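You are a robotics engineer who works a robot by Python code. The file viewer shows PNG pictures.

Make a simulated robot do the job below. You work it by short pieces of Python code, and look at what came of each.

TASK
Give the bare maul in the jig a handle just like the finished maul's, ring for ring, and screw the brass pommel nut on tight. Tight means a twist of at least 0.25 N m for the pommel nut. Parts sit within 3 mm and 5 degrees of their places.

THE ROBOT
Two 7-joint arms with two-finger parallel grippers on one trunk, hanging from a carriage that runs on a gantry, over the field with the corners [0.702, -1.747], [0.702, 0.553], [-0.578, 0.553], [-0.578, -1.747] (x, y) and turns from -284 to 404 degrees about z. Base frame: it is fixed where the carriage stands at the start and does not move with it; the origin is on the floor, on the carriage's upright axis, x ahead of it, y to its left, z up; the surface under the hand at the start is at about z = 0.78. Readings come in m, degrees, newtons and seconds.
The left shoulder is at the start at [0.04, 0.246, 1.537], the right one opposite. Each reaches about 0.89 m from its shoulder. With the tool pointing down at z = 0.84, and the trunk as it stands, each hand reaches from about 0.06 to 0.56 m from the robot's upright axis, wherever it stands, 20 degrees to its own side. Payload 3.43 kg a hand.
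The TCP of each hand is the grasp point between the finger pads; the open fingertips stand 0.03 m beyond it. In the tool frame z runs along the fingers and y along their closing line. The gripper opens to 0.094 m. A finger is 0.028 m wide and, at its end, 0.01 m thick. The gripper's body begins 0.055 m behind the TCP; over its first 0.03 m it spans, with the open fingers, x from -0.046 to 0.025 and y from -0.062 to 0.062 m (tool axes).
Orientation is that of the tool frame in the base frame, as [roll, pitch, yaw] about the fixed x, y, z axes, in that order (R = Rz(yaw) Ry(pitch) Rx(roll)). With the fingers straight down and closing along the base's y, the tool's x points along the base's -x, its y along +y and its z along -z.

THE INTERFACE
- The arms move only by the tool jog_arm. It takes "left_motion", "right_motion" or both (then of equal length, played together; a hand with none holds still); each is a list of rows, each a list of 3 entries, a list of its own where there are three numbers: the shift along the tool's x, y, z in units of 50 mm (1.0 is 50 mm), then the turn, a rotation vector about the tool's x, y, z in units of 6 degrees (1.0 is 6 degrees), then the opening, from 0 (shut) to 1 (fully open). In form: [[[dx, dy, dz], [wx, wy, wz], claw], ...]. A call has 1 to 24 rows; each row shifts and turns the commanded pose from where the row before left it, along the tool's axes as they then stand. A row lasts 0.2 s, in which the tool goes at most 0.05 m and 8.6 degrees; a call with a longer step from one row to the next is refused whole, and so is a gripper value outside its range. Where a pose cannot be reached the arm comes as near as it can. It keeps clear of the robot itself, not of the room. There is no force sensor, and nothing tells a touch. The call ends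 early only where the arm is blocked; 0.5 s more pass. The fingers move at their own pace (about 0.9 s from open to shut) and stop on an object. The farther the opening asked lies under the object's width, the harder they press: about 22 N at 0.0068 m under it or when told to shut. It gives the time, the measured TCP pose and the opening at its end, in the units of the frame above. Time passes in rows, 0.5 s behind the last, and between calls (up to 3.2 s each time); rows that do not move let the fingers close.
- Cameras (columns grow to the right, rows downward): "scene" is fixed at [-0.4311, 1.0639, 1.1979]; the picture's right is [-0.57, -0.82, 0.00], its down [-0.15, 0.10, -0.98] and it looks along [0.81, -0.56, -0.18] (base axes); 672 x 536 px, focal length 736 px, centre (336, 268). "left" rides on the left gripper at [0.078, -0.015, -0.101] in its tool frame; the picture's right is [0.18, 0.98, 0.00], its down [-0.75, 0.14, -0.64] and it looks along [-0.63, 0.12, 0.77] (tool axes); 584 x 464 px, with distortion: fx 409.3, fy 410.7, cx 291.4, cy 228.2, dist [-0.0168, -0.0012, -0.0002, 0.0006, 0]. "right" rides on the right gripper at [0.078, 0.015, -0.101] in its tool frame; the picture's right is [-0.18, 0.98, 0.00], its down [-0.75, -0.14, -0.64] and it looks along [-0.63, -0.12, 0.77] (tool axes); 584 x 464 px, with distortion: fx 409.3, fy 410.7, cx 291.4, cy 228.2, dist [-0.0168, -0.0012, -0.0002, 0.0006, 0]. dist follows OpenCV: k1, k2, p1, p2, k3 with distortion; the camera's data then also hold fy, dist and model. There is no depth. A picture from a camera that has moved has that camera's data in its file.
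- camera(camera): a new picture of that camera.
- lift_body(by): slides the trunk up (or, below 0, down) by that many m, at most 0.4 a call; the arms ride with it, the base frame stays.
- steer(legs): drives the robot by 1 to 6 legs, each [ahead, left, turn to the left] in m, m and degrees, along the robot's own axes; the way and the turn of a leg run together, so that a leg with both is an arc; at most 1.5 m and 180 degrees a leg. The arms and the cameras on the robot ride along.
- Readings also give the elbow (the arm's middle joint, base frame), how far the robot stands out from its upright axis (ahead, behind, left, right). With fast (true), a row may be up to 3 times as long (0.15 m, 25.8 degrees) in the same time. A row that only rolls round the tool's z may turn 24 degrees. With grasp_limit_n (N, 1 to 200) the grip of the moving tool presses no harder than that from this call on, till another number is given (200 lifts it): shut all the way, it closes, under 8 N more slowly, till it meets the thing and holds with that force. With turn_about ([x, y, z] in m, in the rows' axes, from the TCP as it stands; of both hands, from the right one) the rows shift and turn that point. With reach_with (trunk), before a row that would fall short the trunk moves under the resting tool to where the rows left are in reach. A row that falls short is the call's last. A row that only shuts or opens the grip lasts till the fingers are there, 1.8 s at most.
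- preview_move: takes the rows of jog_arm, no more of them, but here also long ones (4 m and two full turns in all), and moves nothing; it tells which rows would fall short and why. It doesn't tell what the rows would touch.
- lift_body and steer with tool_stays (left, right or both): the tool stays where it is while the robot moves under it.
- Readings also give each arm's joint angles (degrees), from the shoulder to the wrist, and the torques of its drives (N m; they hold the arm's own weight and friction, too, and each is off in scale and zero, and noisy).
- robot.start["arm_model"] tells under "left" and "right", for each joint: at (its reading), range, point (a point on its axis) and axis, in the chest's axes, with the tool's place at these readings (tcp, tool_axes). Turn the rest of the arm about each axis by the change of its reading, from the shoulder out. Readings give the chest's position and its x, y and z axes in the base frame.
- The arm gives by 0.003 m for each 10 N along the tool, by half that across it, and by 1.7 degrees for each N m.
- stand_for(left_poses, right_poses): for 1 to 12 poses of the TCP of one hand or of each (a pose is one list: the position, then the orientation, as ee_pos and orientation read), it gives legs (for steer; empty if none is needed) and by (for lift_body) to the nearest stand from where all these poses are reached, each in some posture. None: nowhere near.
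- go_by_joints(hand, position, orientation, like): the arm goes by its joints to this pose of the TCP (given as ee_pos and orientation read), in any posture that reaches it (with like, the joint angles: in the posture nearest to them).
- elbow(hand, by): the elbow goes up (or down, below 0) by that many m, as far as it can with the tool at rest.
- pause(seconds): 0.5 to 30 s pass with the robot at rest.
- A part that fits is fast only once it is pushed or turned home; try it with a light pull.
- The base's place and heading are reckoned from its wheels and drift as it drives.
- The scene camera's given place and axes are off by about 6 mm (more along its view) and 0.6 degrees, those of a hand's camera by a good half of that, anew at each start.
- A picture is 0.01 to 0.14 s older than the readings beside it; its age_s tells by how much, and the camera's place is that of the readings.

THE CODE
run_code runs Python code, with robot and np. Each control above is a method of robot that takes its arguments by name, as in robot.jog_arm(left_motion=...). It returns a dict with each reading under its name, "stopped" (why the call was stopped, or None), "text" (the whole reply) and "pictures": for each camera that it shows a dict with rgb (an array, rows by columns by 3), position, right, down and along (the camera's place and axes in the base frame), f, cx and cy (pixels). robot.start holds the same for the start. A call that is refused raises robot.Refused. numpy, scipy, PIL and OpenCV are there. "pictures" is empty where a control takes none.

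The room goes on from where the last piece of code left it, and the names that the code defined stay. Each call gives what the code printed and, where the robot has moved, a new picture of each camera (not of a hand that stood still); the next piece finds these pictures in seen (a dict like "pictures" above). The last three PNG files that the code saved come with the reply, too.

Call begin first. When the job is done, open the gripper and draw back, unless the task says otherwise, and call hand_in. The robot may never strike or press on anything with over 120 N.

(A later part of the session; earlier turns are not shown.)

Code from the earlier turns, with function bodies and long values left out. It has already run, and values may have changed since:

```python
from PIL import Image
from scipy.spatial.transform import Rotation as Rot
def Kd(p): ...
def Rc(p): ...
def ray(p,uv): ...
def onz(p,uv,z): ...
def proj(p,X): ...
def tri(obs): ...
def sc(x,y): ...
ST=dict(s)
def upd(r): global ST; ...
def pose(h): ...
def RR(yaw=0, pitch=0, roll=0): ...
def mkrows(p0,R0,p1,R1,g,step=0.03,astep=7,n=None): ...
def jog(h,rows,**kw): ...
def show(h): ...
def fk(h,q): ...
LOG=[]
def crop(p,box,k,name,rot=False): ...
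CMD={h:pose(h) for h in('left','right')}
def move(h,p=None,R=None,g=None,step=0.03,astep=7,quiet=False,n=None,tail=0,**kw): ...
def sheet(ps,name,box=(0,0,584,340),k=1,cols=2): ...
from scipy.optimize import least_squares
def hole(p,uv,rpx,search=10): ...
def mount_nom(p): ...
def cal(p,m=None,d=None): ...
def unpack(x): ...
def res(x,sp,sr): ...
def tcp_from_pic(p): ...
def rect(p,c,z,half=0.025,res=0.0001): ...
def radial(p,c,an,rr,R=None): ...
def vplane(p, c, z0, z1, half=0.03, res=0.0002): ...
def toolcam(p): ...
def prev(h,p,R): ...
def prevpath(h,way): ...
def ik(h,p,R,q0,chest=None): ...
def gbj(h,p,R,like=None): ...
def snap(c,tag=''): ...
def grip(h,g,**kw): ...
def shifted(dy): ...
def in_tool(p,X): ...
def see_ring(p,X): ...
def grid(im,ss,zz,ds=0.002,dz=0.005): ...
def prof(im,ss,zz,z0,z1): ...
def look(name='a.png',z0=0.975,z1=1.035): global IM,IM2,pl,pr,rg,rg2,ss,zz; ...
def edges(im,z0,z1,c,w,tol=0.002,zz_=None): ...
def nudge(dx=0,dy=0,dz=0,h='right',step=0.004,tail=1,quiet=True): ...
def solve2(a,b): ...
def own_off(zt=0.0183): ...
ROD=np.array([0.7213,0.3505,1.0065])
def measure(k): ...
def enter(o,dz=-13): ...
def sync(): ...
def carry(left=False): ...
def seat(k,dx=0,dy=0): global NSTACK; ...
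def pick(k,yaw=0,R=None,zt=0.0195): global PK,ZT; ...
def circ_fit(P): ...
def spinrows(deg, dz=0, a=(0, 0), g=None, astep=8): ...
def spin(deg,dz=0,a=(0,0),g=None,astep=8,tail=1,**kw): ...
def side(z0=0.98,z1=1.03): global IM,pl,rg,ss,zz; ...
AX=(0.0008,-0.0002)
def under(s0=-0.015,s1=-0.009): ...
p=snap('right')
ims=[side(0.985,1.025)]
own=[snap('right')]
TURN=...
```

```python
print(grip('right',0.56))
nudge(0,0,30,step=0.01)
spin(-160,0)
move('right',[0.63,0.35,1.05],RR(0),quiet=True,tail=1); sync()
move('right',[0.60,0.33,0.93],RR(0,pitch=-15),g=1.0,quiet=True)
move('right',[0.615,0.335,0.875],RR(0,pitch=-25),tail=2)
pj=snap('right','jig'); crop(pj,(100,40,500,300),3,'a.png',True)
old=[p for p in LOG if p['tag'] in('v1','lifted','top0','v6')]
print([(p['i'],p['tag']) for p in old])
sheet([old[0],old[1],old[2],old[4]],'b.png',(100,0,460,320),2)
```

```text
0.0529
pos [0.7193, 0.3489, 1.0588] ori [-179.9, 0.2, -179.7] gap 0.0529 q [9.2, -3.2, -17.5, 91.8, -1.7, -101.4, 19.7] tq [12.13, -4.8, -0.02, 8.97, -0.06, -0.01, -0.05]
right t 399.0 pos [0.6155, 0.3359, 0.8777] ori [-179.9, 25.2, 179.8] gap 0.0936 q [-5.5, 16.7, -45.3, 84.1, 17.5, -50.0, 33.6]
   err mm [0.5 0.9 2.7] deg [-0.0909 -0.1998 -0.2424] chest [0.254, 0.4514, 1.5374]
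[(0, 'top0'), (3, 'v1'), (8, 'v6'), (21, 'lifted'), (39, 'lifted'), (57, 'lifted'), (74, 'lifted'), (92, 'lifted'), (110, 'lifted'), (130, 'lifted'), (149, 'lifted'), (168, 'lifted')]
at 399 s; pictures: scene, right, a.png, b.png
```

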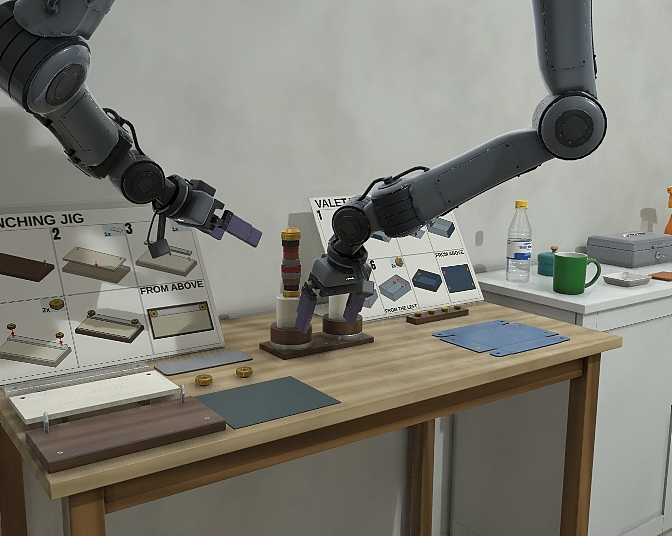

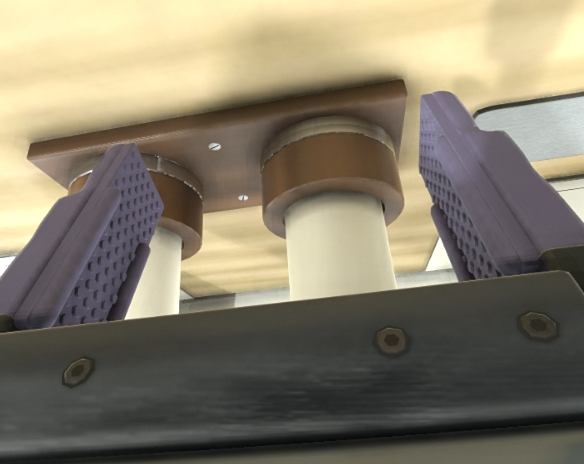

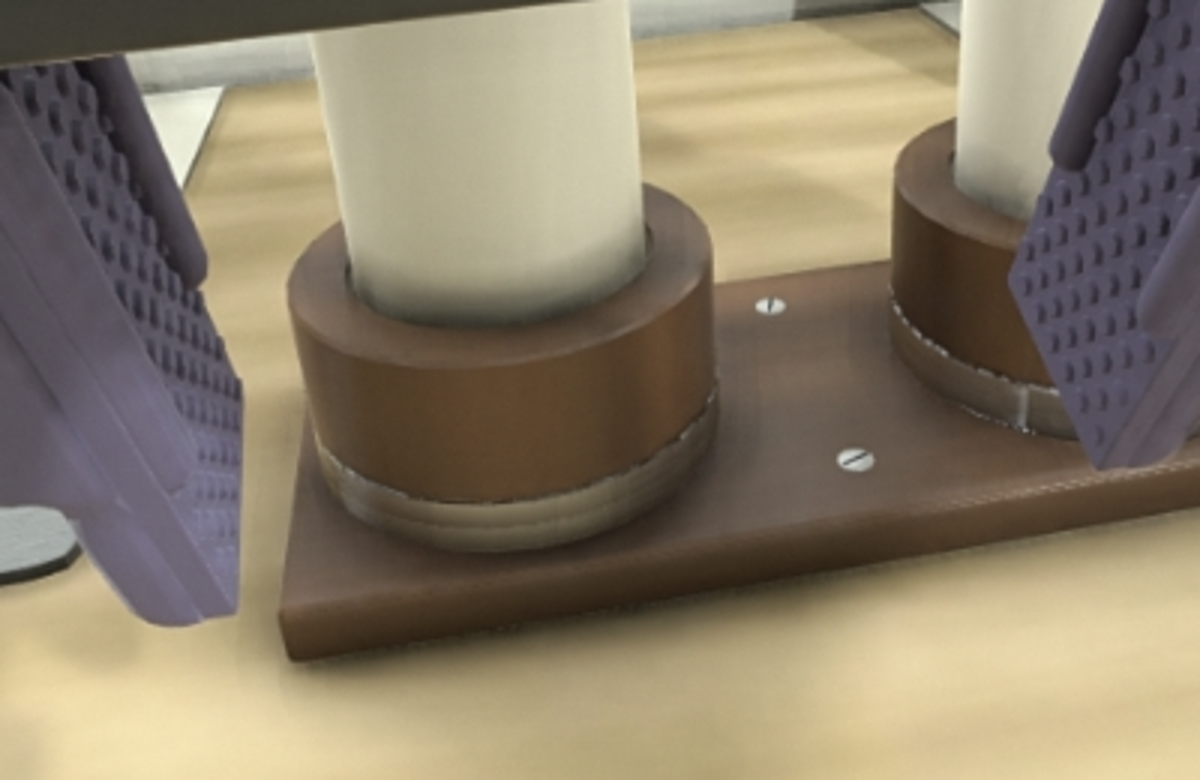

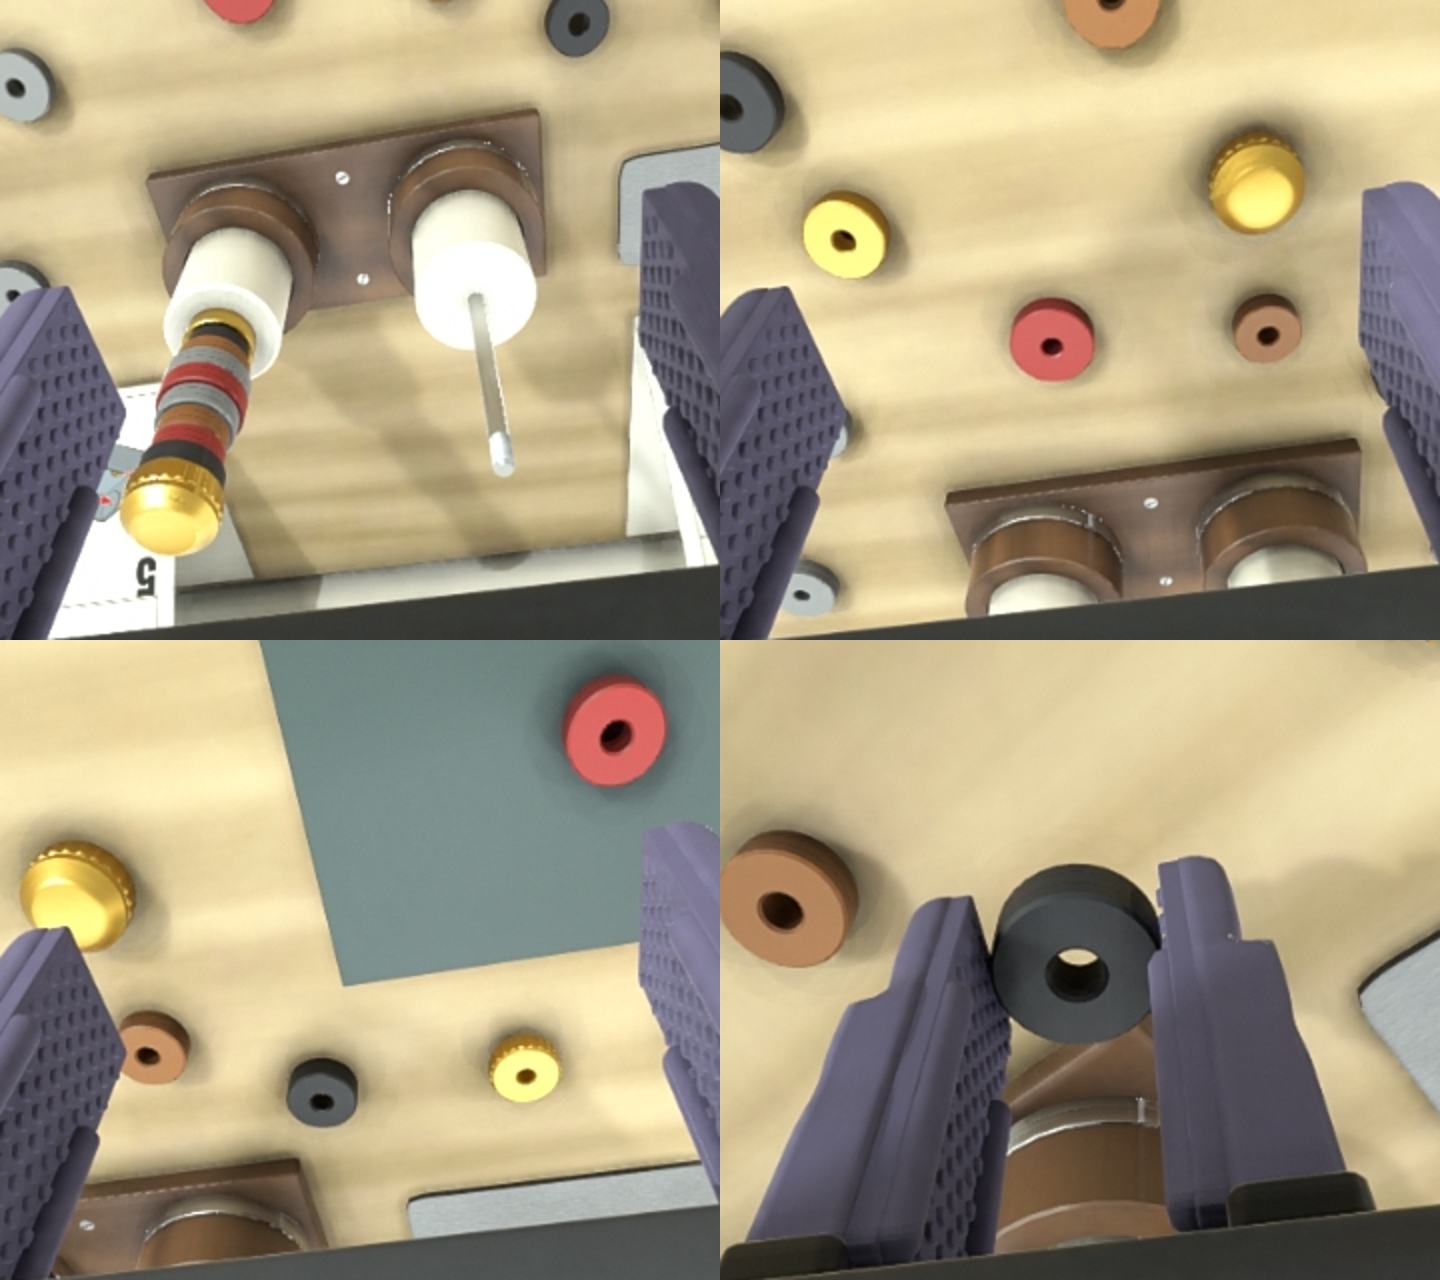

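```python
im,s_,z_,r_=vplane(cal(pj),ROD,0.78,0.90,0.05,0.0002); Image.fromarray(grid(im,s_,z_)).resize((1002,1202)).save('a.png')
q=cal(pj)
def unrot(x,y): return (100+(1200-x)/3-0.5,40+(780-y)/3-0.5)
rim=[unrot(*a) for a in[(290,290),(320,335),(400,362),(480,367),(580,352),(660,318),(712,255),(700,215),(335,222)]]
for z in(0.82,0.825,0.83,0.835): print(z,circ_fit(onz(q,rim,z)))
ch=np.array(ST['chest position'])
for dz in(0,-0.04,-0.08):
    for yaw in(-40,-55,-70):
        R=RR(yaw,pitch=-62); p=np.array([ROD[0],ROD[1],0.863])-R.apply([0,0,0.008])
        q_,e,el=ik('left',p,R,np.array(ST['left_joint angles']),ch+[0,0,dz]); print(dz,yaw,np.round(q_),round(e,2),el)
    print('right',np.round(ik('right',np.array([ROD[0],ROD[1],1.03]),RR(0),np.array([9,-3,-17,87,0,-97,20.]),ch+[0,0,dz])[0]))
```

```text
0.82 (array([0.7452, 0.349 ]), np.float64(0.04469736734819244))
0.825 (array([0.7351, 0.3492]), np.float64(0.04277062507555709))
0.83 (array([0.7251, 0.3493]), np.float64(0.04084388280293634))
0.835 (array([0.715 , 0.3495]), np.float64(0.038917140530307044))
0 -40 [ 15. -10. -43.  30.   2.  15.   5.] 0.01 [0.3994 0.6194 1.2235]
0 -55 [ 23.  -7. -53.  23. -10.  21.   8.] 0.01 [0.441  0.6317 1.2377]
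0 -70 [ 32. -10. -89.  10.  -0.  35.  37.] 4.86 [0.4696 0.6087 1.2598]
right [  9.  -3. -18.  87.  -1. -97.  19.]
-0.04 -40 [  9.  -3. -47.  51.   3.   3.   8.] 0.0 [0.3689 0.6598 1.1677]
-0.04 -55 [ 16.   2. -51.  48. -11.   7.   8.] 0.0 [0.4081 0.6843 1.1771]
-0.04 -70 [ 27.   2. -59.  36. -24.  17.   8.] 0.0 [0.4616 0.68   1.2018]
right [  10.   -3.  -18.   92.   -1. -103.   19.]
-0.08 -40 [  7.   2. -49.  64.   4.  -6.   9.] 0.0 [0.3555 0.6857 1.123 ]
-0.08 -55 [ 14.   7. -51.  62. -12.  -1.  11.] 0.0 [0.3946 0.7128 1.1327]
-0.08 -70 [ 23.   8. -55.  53. -26.   7.  10.] 0.0 [0.4441 0.7173 1.1527]
right [  11.   -4.  -18.   97.   -1. -109.   19.]
at 399 s; pictures: a.png
```

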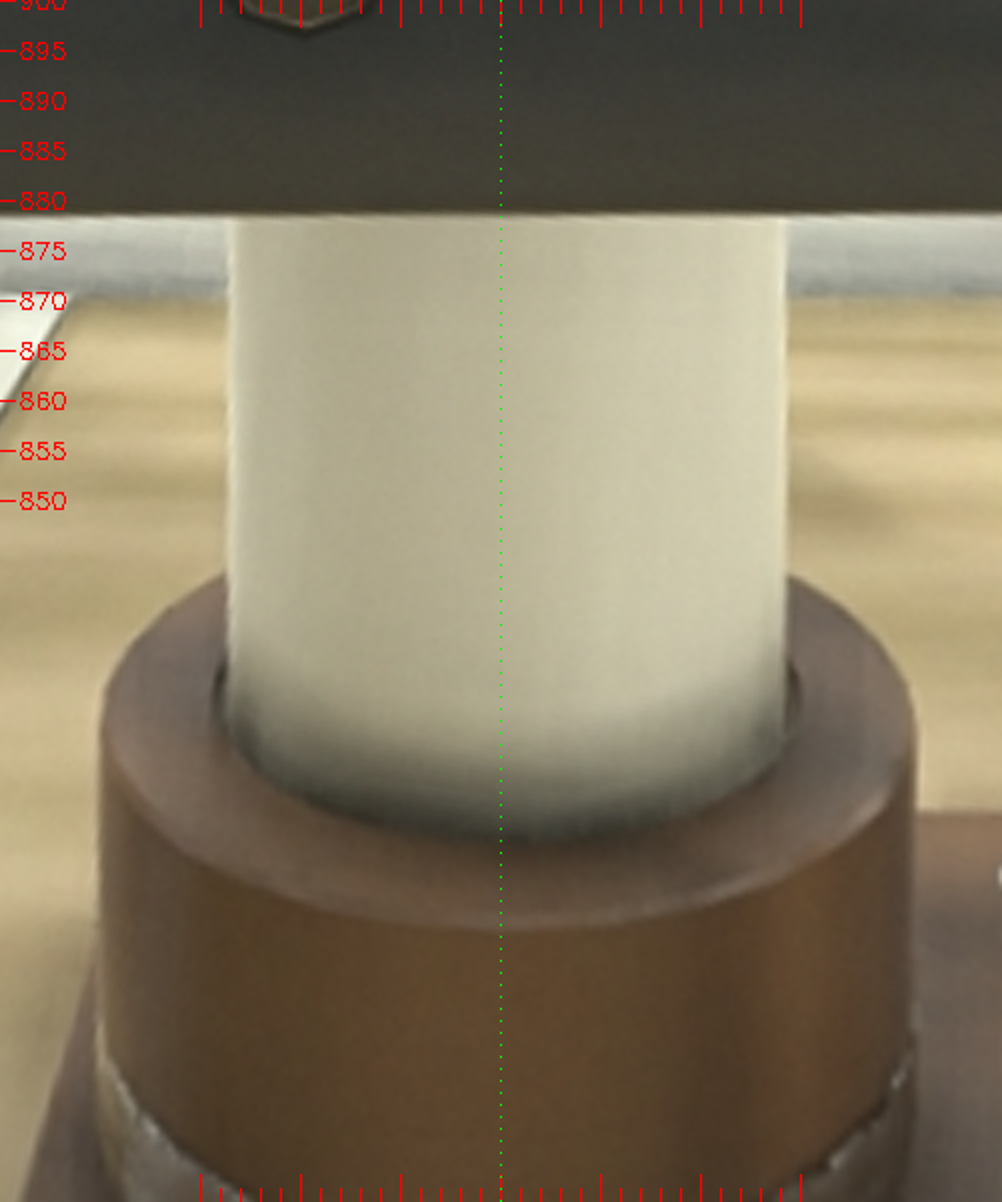

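```python
move('right',[0.57,0.27,0.96],RR(0,pitch=-10),quiet=True)
move('right',[0.57,0.20,0.99],RR(0),quiet=True)
r=upd(robot.lift_body(by=-0.04)); print(ST['chest position'])
for h in('left','right'): CMD[h]=pose(h); show(h)
RL=RR(-55,pitch=-62); PL=np.array([ROD[0],ROD[1],0.8645])-RL.apply([0,0,0.008]); print(PL)
PRE=PL-RL.apply([0,0,0.09])
prevpath('left',[([0.66,0.47,0.95],RL),(PRE,RL),(PL,RL)])
```

```text
[0.2515, 0.4503, 1.4983]
left t 402.3 pos [0.6893, 0.4983, 0.9875] ori [179.1, 60.2, 97.1] gap 0.0938 q [23.1, 32.2, -51.6, 80.3, -44.1, 8.9, 16.3]
right t 402.3 pos [0.5694, 0.2043, 0.9499] ori [179.9, 0.0, -180.0] gap 0.0936 q [-19.0, -3.1, 7.9, 109.8, -25.6, -90.5, 17.5]
[0.7172 0.3563 0.8683]
5 every row is in reach
at 402 s; pictures: scene, right, left
```

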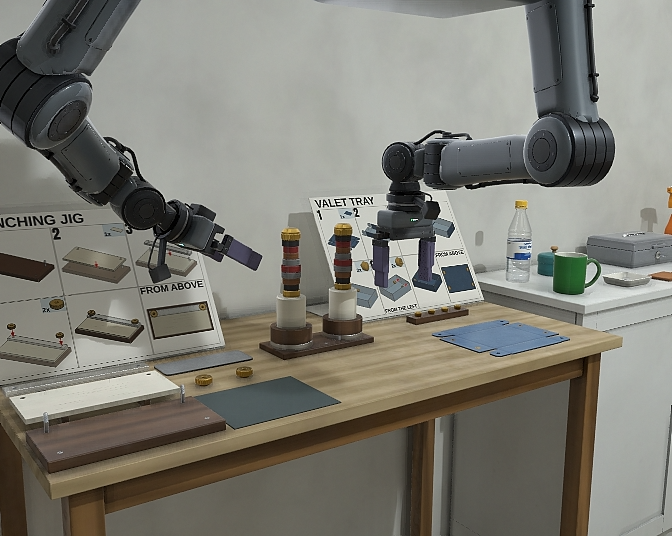

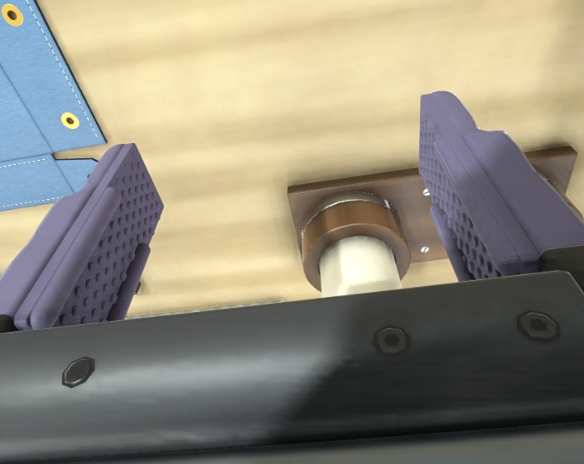

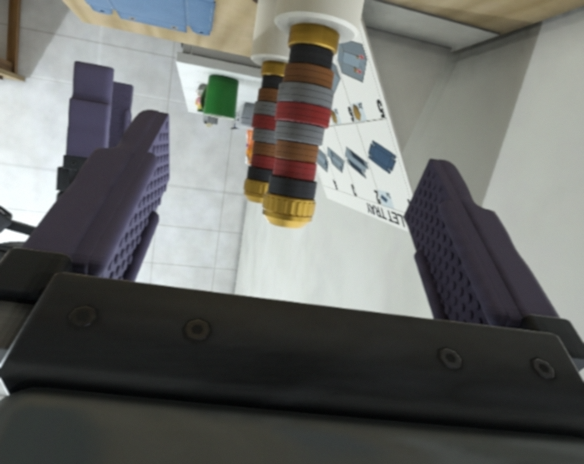

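```python
move('left',[0.66,0.47,0.95],RL,quiet=True,step=0.02)
move('left',PRE,RL,step=0.02,tail=2)
pl=snap('left','pregrasp'); print(ST['left_elbow'])
ps_=snap('scene'); crop(ps_,(120,180,420,420),4,'a.png')
```

```text
left t 405.0 pos [0.671, 0.4217, 0.9114] ori [-179.6, 61.9, 125.4] gap 0.0938 q [5.9, 17.5, -49.3, 75.8, -12.4, -2.3, 12.3]
   err mm [-0.6691  0.3197  0.8918] deg [-0.0267  0.2113  0.047 ] chest [0.2514, 0.4504, 1.4982]
[0.345, 0.7779, 1.1736]
at 405 s; pictures: scene, left, a.png
```

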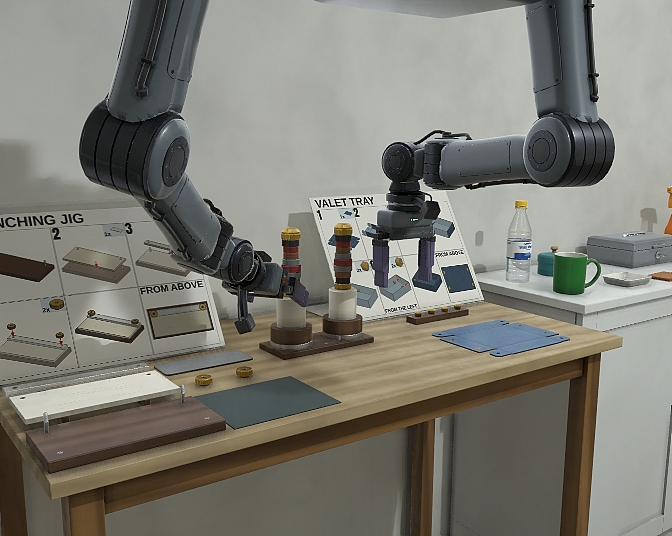

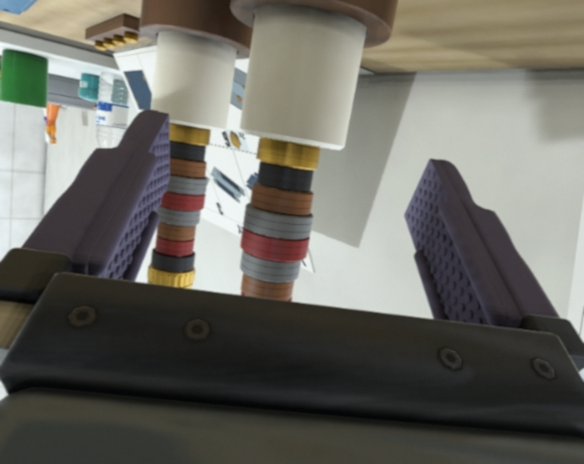

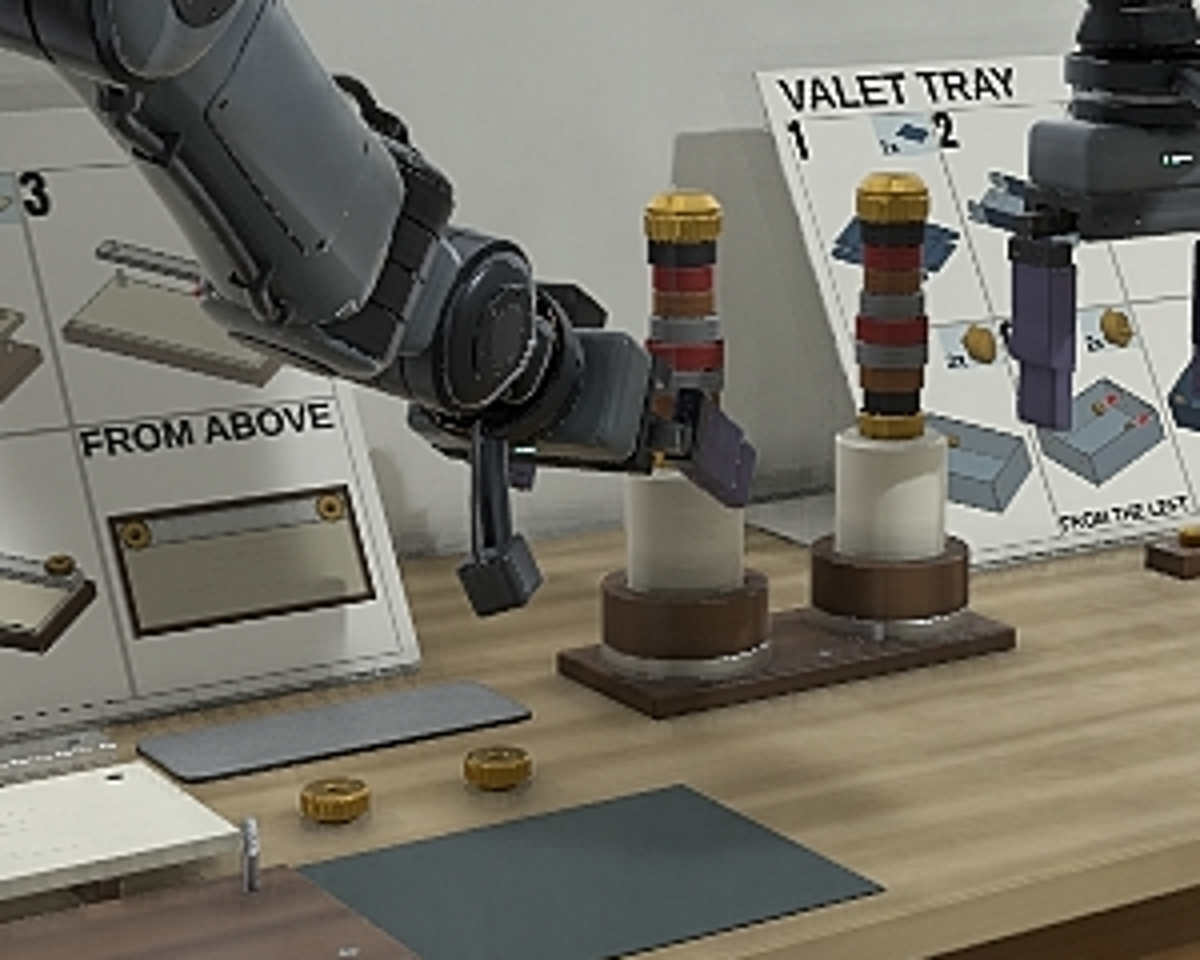

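```python
move('left',PL-RL.apply([0,0,0.03]),RL,step=0.015,tail=1)
move('left',PL,RL,step=0.008,tail=2)
pl=snap('left','around'); crop(pl,(80,40,520,320),3,'b.png',True)
ps_=snap('scene'); crop(ps_,(200,220,400,380),6,'a.png')
```

```text
left t 406.3 pos [0.7003, 0.3774, 0.8824] ori [-179.6, 61.9, 125.4] gap 0.0938 q [12.6, 7.5, -51.1, 58.8, -11.6, 2.5, 10.0]
   err mm [-1.7554 -0.5842  0.0601] deg [-0.0267  0.2113  0.047 ] chest [0.2514, 0.4504, 1.4982]
left t 407.5 pos [0.7156, 0.3561, 0.869] ori [-179.6, 61.9, 125.4] gap 0.0938 q [16.6, 1.8, -51.7, 47.6, -11.2, 6.6, 9.0]
   err mm [-1.6485 -0.1861  0.7442] deg [-0.0267  0.2113  0.047 ] chest [0.2514, 0.4503, 1.4982]
at 408 s; pictures: scene, left, b.png, a.png
```

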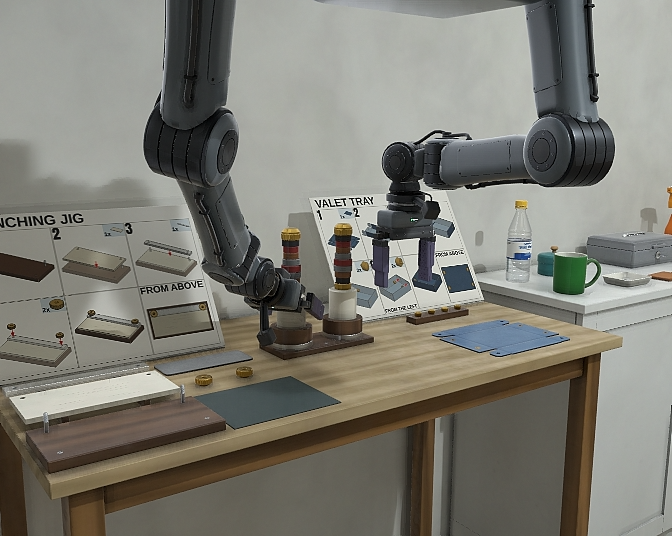

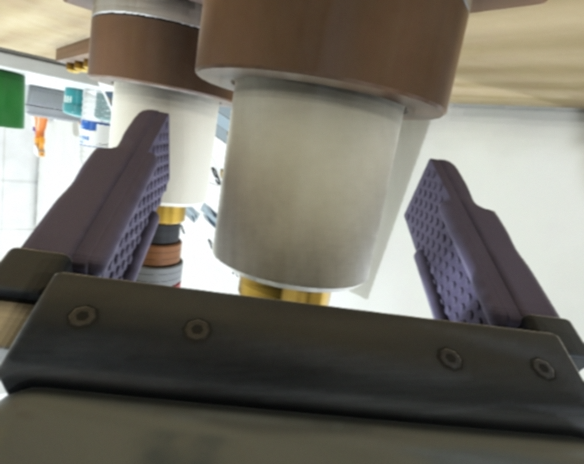

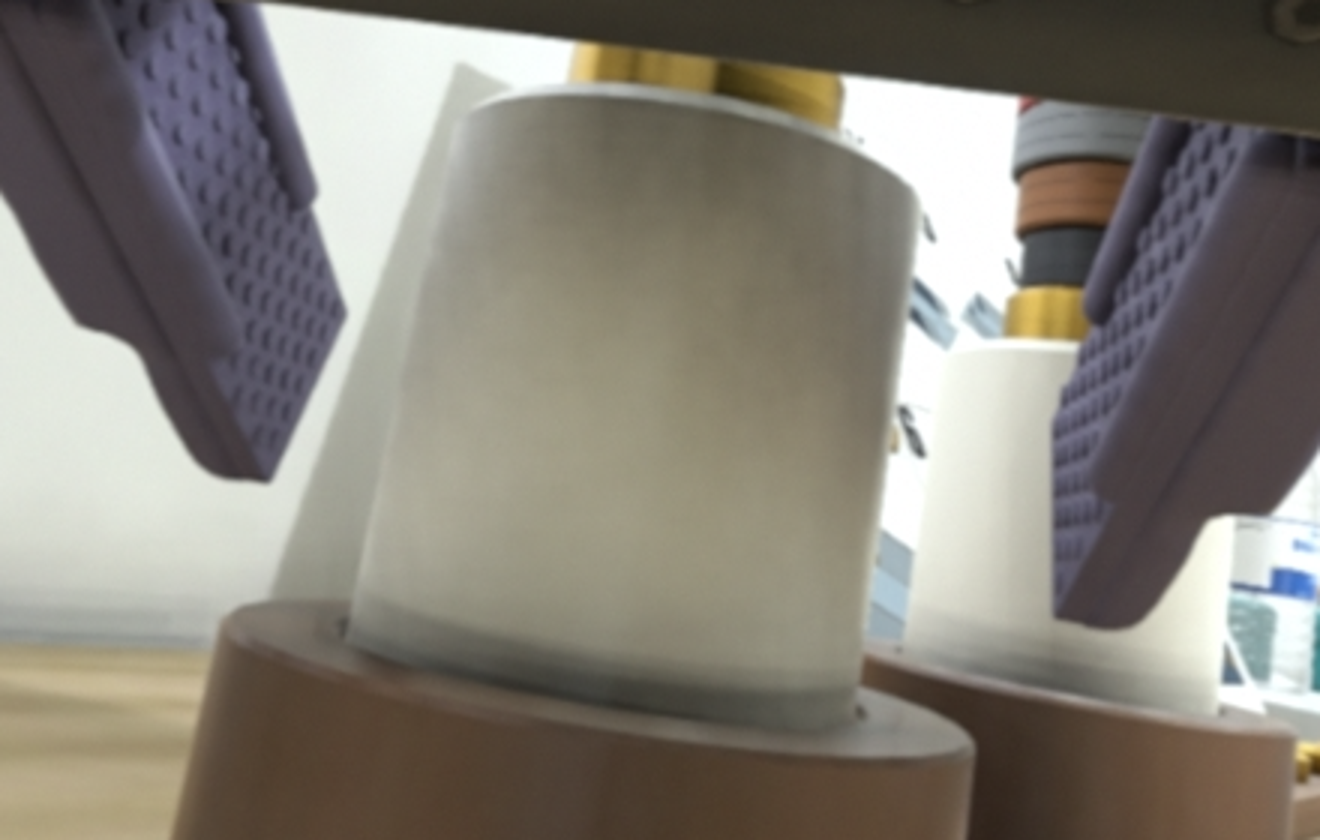

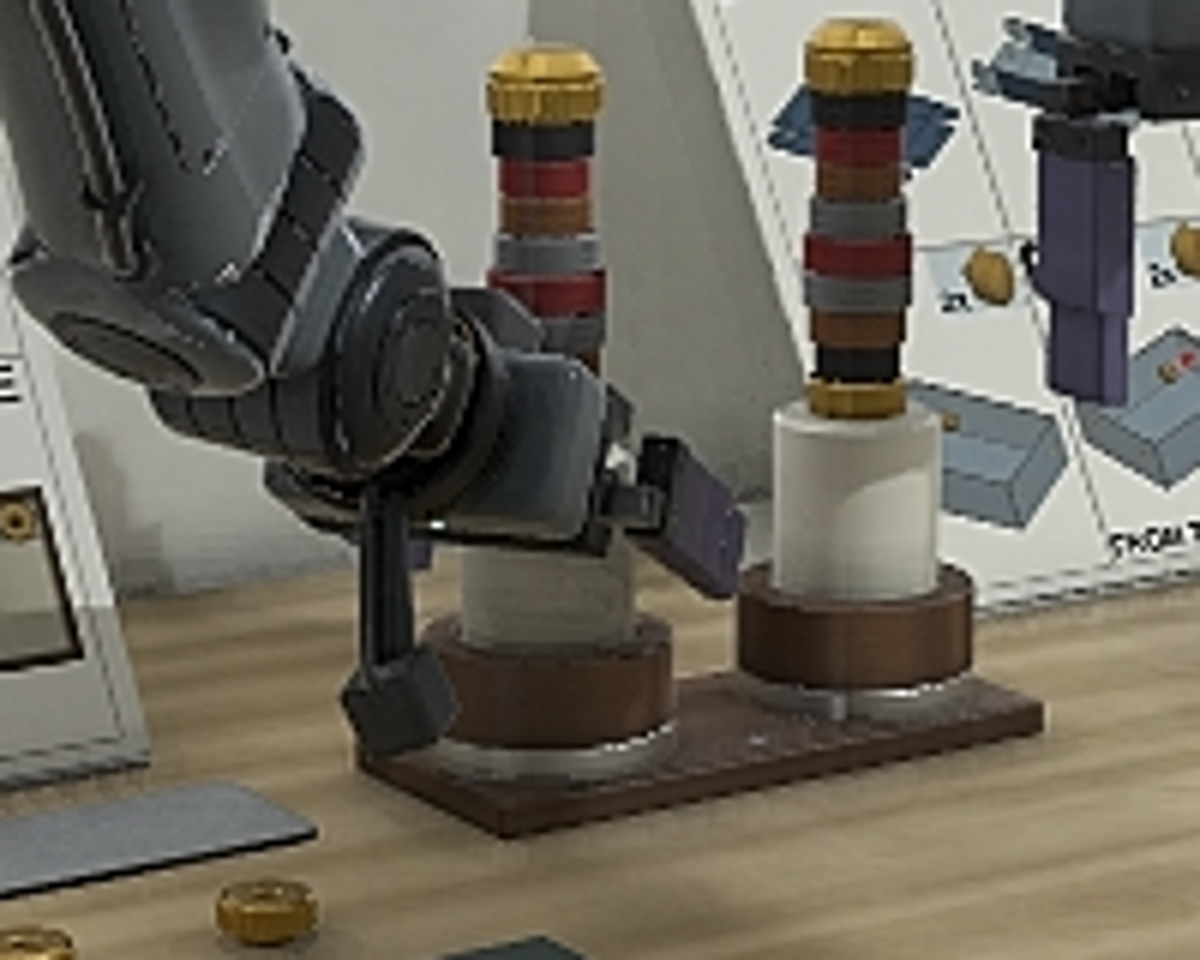

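```python
tL=np.array([0.078,-0.015,-0.101]); ML=np.array([[0.1831,0.9831,0.0],[-0.7532,0.1402,-0.6428],[-0.6319,0.1176,0.7661]]).T
RLn=Rot.from_matrix(ML)
cor=np.array([[0.0135,-0.048,0.027],[-0.0135,-0.048,0.027],[0.0135,0.048,0.027],[-0.0135,0.048,0.027]])
def u2(x,y): return (80+(1320-x)/3-0.67,40+(840-y)/3-0.67)
uvc=np.array([u2(1058,618),u2(1052,418),u2(270,482),u2(348,313)])
def lc(t):
    q=dict(pl); q['position']=t; q['right'],q['down'],q['along']=ML[:,0],ML[:,1],ML[:,2]; return q
so=least_squares(lambda t:(proj(lc(t),cor)-uvc).ravel(),tL); print(so.x,so.fun)
qL=lc(so.x); up=RL.inv().apply([0,0,1.]); fw=np.cross(up,[0,1,0]); fw*=np.sign(fw[2])
eL=[u2(352,630),u2(398,400),u2(440,200)]; eR=[u2(860,680),u2(885,450),u2(915,230)]
def dist(c,uv):
    r_=ray(qL,uv); n=np.cross(r_,up); n/=np.linalg.norm(n,axis=1)[:,None]
    return n@(c[0]*fw+c[1]*np.array([0,1,0])-so.x)
s2=least_squares(lambda c:np.abs(dist(c,eL+eR))-0.0275,[0.007,0]); print('head: ahead, sideways mm',s2.x*1000,s2.fun*1000)
```

```text
[ 0.0809 -0.0169 -0.1063] [ 0.5755  0.8501 -0.9239 -0.9113  0.0052  0.0488  0.2946 -0.0946]
head: ahead, sideways mm [8.0917 1.6746] [-0.1277  0.0678  0.0567  0.294  -0.2348 -0.0622]
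at 408 s; pictures: none, as the robot has not moved
```

```python
move('left',CMD['left'][0]+RL.apply([0,0.0017,0]),RL,tail=2)
print(ST['left_joint torques'])
print(grip('left',0.68)); print(grip('left',0.0,grasp_limit_n=22)); show('left'); print(ST['left_joint torques'])
pl=snap('left','held'); crop(pl,(80,40,520,320),2,'b.png',True)
CMD['right']=pose('right')
prevpath('right',[([0.60,0.24,1.04],RR(-30)),([0.66,0.31,1.062],RR(-30)),([ROD[0],ROD[1],1.062],RR(-30)),([ROD[0],ROD[1],1.028],RR(-30)),([ROD[0],ROD[1],1.028],RR(-140))])
```

```text
left t 408.4 pos [0.7163, 0.358, 0.868] ori [-179.5, 61.8, 125.5] gap 0.0938 q [16.8, 1.8, -51.7, 47.3, -11.3, 6.8, 9.1]
   err mm [-2.3411  0.7388 -0.2558] deg [0.0274 0.3078 0.0589] chest [0.2514, 0.4504, 1.4982]
[9.32, -5.83, 1.04, 6.88, 0.33, 0.93, -0.03]
0.0641
0.0586
left t 410.5 pos [0.716, 0.3578, 0.8679] ori [-179.6, 61.8, 125.3] gap 0.0586 q [16.7, 1.8, -51.7, 47.4, -11.3, 6.8, 9.0]
[9.79, -6.29, 1.1, 6.63, 0.39, 0.73, 0.01]
15 every row is in reach
at 411 s; pictures: scene, left, b.png
```

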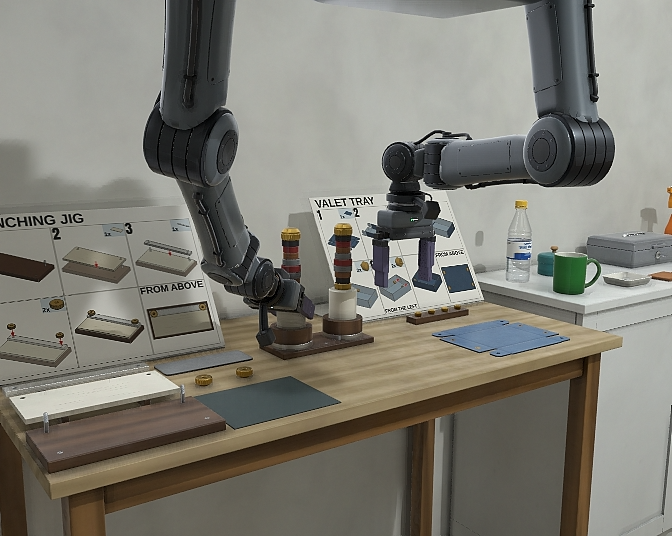

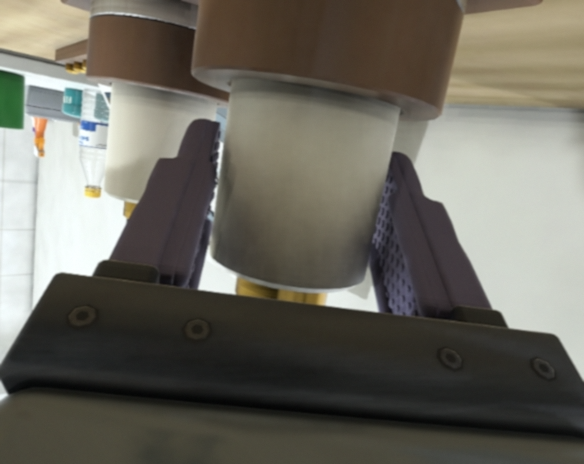

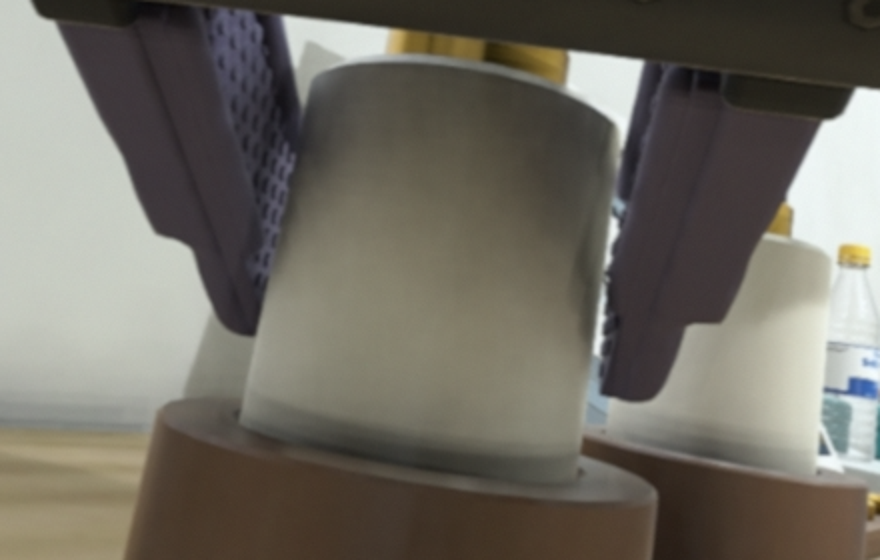

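```python
move('right',[0.60,0.24,1.04],RR(-30),g=0.6,quiet=True)
move('right',[0.66,0.31,1.062],RR(-30),quiet=True,tail=1); sync()
move('right',[ROD[0],ROD[1],1.062],RR(-30),step=0.02,tail=1)
p=snap('right'); d=np.array([ROD[0],ROD[1],1.036])-p['tcp']; nudge(*(d*1000),step=0.008,tail=1)
p=snap('right'); d=np.array([ROD[0],ROD[1],1.0275])-p['tcp']; nudge(*(d*1000),step=0.004,tail=2,quiet=False)
pp3=snap('right','nutpre'); crop(pp3,(200,100,360,250),6,'a.png'); print(pp3['tcp'],ST['left_finger_gap'])
```

```text
right t 414.4 pos [0.7204, 0.3521, 1.0603] ori [-179.9, 0.0, 149.9] gap 0.0568 q [10.2, -5.6, -14.5, 96.1, -9.7, -107.6, 55.0]
   err mm [-0.9  1.6 -1.7] deg [-0.0866  0.0501 -0.1   ] chest [0.2514, 0.4503, 1.4982]
right t 416.6 pos [0.7207, 0.3517, 1.0279] ori [180.0, 0.3, 150.0] gap 0.0568 q [9.2, -4.5, -15.0, 92.3, -9.4, -102.5, 55.2]
   err mm [ 0.4803  0.9945 -0.4878] deg [-0.15   -0.2598  0.    ] chest [0.2514, 0.4503, 1.4982]
[0.7207 0.3512 1.0284] 0.0586
at 417 s; pictures: scene, right, a.png
```

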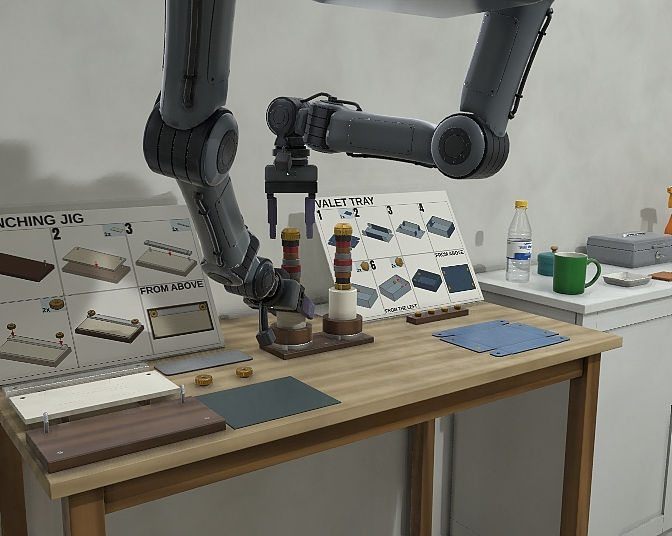

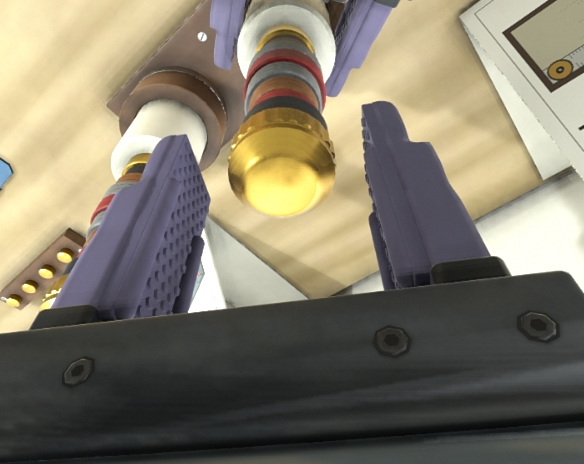

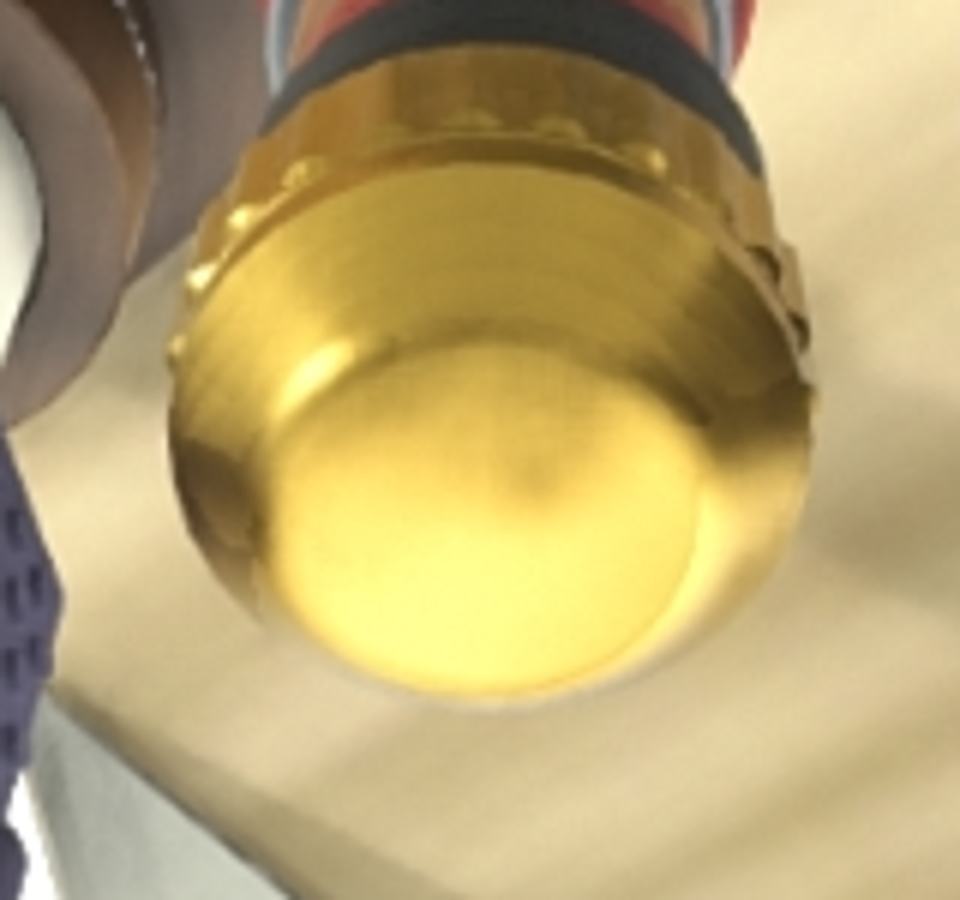

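```python
move('right',CMD['right'][0]+CMD['right'][1].apply([-0.0008,0.001,0.0005]),tail=2,quiet=True)
print(grip('right',0.0,grasp_limit_n=22))
def tq(n=4):
    T=[];L=[]
    for i in range(n):
        upd(robot.pause(seconds=0.5)); T.append(ST['right_joint torques']); L.append(ST['left_joint torques'])
    return np.mean(T,0),np.mean(L,0)
T0,L0=tq(6); print('base',T0,L0)
own=[snap('right')]; TURN=0
for i in range(10):
    spin(6,0); TURN+=6; T,L=tq(3); own.append(snap('right')); print('   turn',TURN,'J7 %.2f J5 %.2f'%(T[6]-T0[6],T[4]-T0[4]),'left',np.round(L-L0,2)[4:],ST['left_orientation'])
    if abs(T[6]-T0[6])>0.36: break
sheet(own[-10:],'b.png',(215,0,345,220),2.5,5)
```

```text
0.0361
base [12.7983 -5.2017 -0.845   8.9333 -0.07    0.1433 -0.0633] [10.395  -7.0983  1.1183  6.95    0.5283  0.9533 -0.0883]
pos [0.7225, 0.35, 1.0272] ori [-180.0, 0.1, 143.9] gap 0.0361 q [9.7, -4.2, -15.9, 91.9, -6.7, -102.4, 59.4] tq [13.13, -4.04, -0.3, 9.23, 0.09, 0.21, -0.09]
   turn 6 J7 0.05 J5 0.01 left [0.02 0.13 0.01] [-179.4, 61.8, 125.7]
pos [0.7224, 0.3496, 1.0271] ori [179.9, 0.0, 137.9] gap 0.0361 q [9.6, -3.8, -16.7, 92.1, -4.0, -102.3, 63.5] tq [12.86, -4.18, -0.21, 9.48, 0.05, 0.07, -0.02]
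   turn 12 J7 0.00 J5 -0.00 left [ 0.16 -0.06  0.06] [-179.6, 61.9, 125.4]
pos [0.722, 0.3497, 1.0271] ori [180.0, 0.2, 131.9] gap 0.0361 q [9.7, -3.3, -17.7, 92.2, -1.3, -102.3, 67.9] tq [12.47, -4.32, -0.28, 8.91, 0.04, 0.0, 0.05]
   turn 18 J7 -0.01 J5 0.04 left [0.31 0.07 0.12] [-179.8, 61.8, 125.2]
pos [0.7228, 0.3505, 1.0267] ori [179.9, 0.2, 126.0] gap 0.0361 q [9.8, -2.9, -18.5, 92.2, 1.3, -102.2, 72.0] tq [12.41, -4.66, -0.45, 8.78, 0.01, -0.09, -0.02]
   turn 24 J7 0.01 J5 0.04 left [ 0.42 -0.03  0.12] [-179.8, 61.8, 125.2]
pos [0.7228, 0.3505, 1.0267] ori [179.9, 0.3, 120.0] gap 0.0361 q [9.9, -2.5, -19.5, 92.2, 4.0, -102.3, 76.3] tq [12.6, -4.13, -0.08, 8.67, 0.03, -0.29, 0.07]
   turn 30 J7 0.03 J5 0.06 left [0.48 0.07 0.14] [-179.8, 61.8, 125.2]
pos [0.7228, 0.3505, 1.0267] ori [179.8, 0.2, 113.8] gap 0.0361 q [10.1, -2.1, -20.4, 92.2, 6.7, -102.3, 80.5] tq [12.08, -4.17, 0.58, 8.85, 0.06, -0.11, -0.04]
   turn 36 J7 -0.01 J5 0.08 left [0.49 0.08 0.16] [-179.8, 61.8, 125.2]
pos [0.7227, 0.3505, 1.0267] ori [179.9, 0.2, 108.1] gap 0.0361 q [10.3, -1.7, -21.3, 92.1, 9.2, -102.4, 84.6] tq [12.99, -3.99, 0.06, 8.67, 0.12, -0.24, 0.12]
   turn 42 J7 0.04 J5 0.06 left [0.49 0.09 0.13] [-179.8, 61.8, 125.3]
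pos [0.7228, 0.3505, 1.0267] ori [179.8, 0.1, 102.1] gap 0.0361 q [10.6, -1.3, -22.3, 92.0, 11.9, -102.4, 88.8] tq [13.09, -4.06, -0.15, 8.8, 0.08, -0.21, -0.06]
   turn 48 J7 -0.07 J5 0.07 left [ 0.46 -0.13  0.13] [-179.8, 61.8, 125.3]
pos [0.7227, 0.3506, 1.0267] ori [179.9, 0.1, 96.2] gap 0.0361 q [10.9, -1.0, -23.2, 91.8, 14.5, -102.5, 93.1] tq [12.67, -4.87, -0.18, 9.29, 0.1, -0.21, 0.03]
   turn 54 J7 -0.01 J5 0.07 left [ 0.51 -0.01  0.12] [-179.8, 61.8, 125.3]
pos [0.723, 0.351, 1.0267] ori [180.0, 0.3, 90.1] gap 0.0361 q [11.3, -0.6, -24.2, 91.5, 17.3, -102.7, 97.5] tq [12.6, -5.47, 1.07, 9.1, 0.06, 0.15, -0.12]
   turn 60 J7 0.02 J5 0.01 left [0.34 0.11 0.07] [-179.5, 61.9, 125.3]
at 442 s; pictures: scene, right, b.png
```

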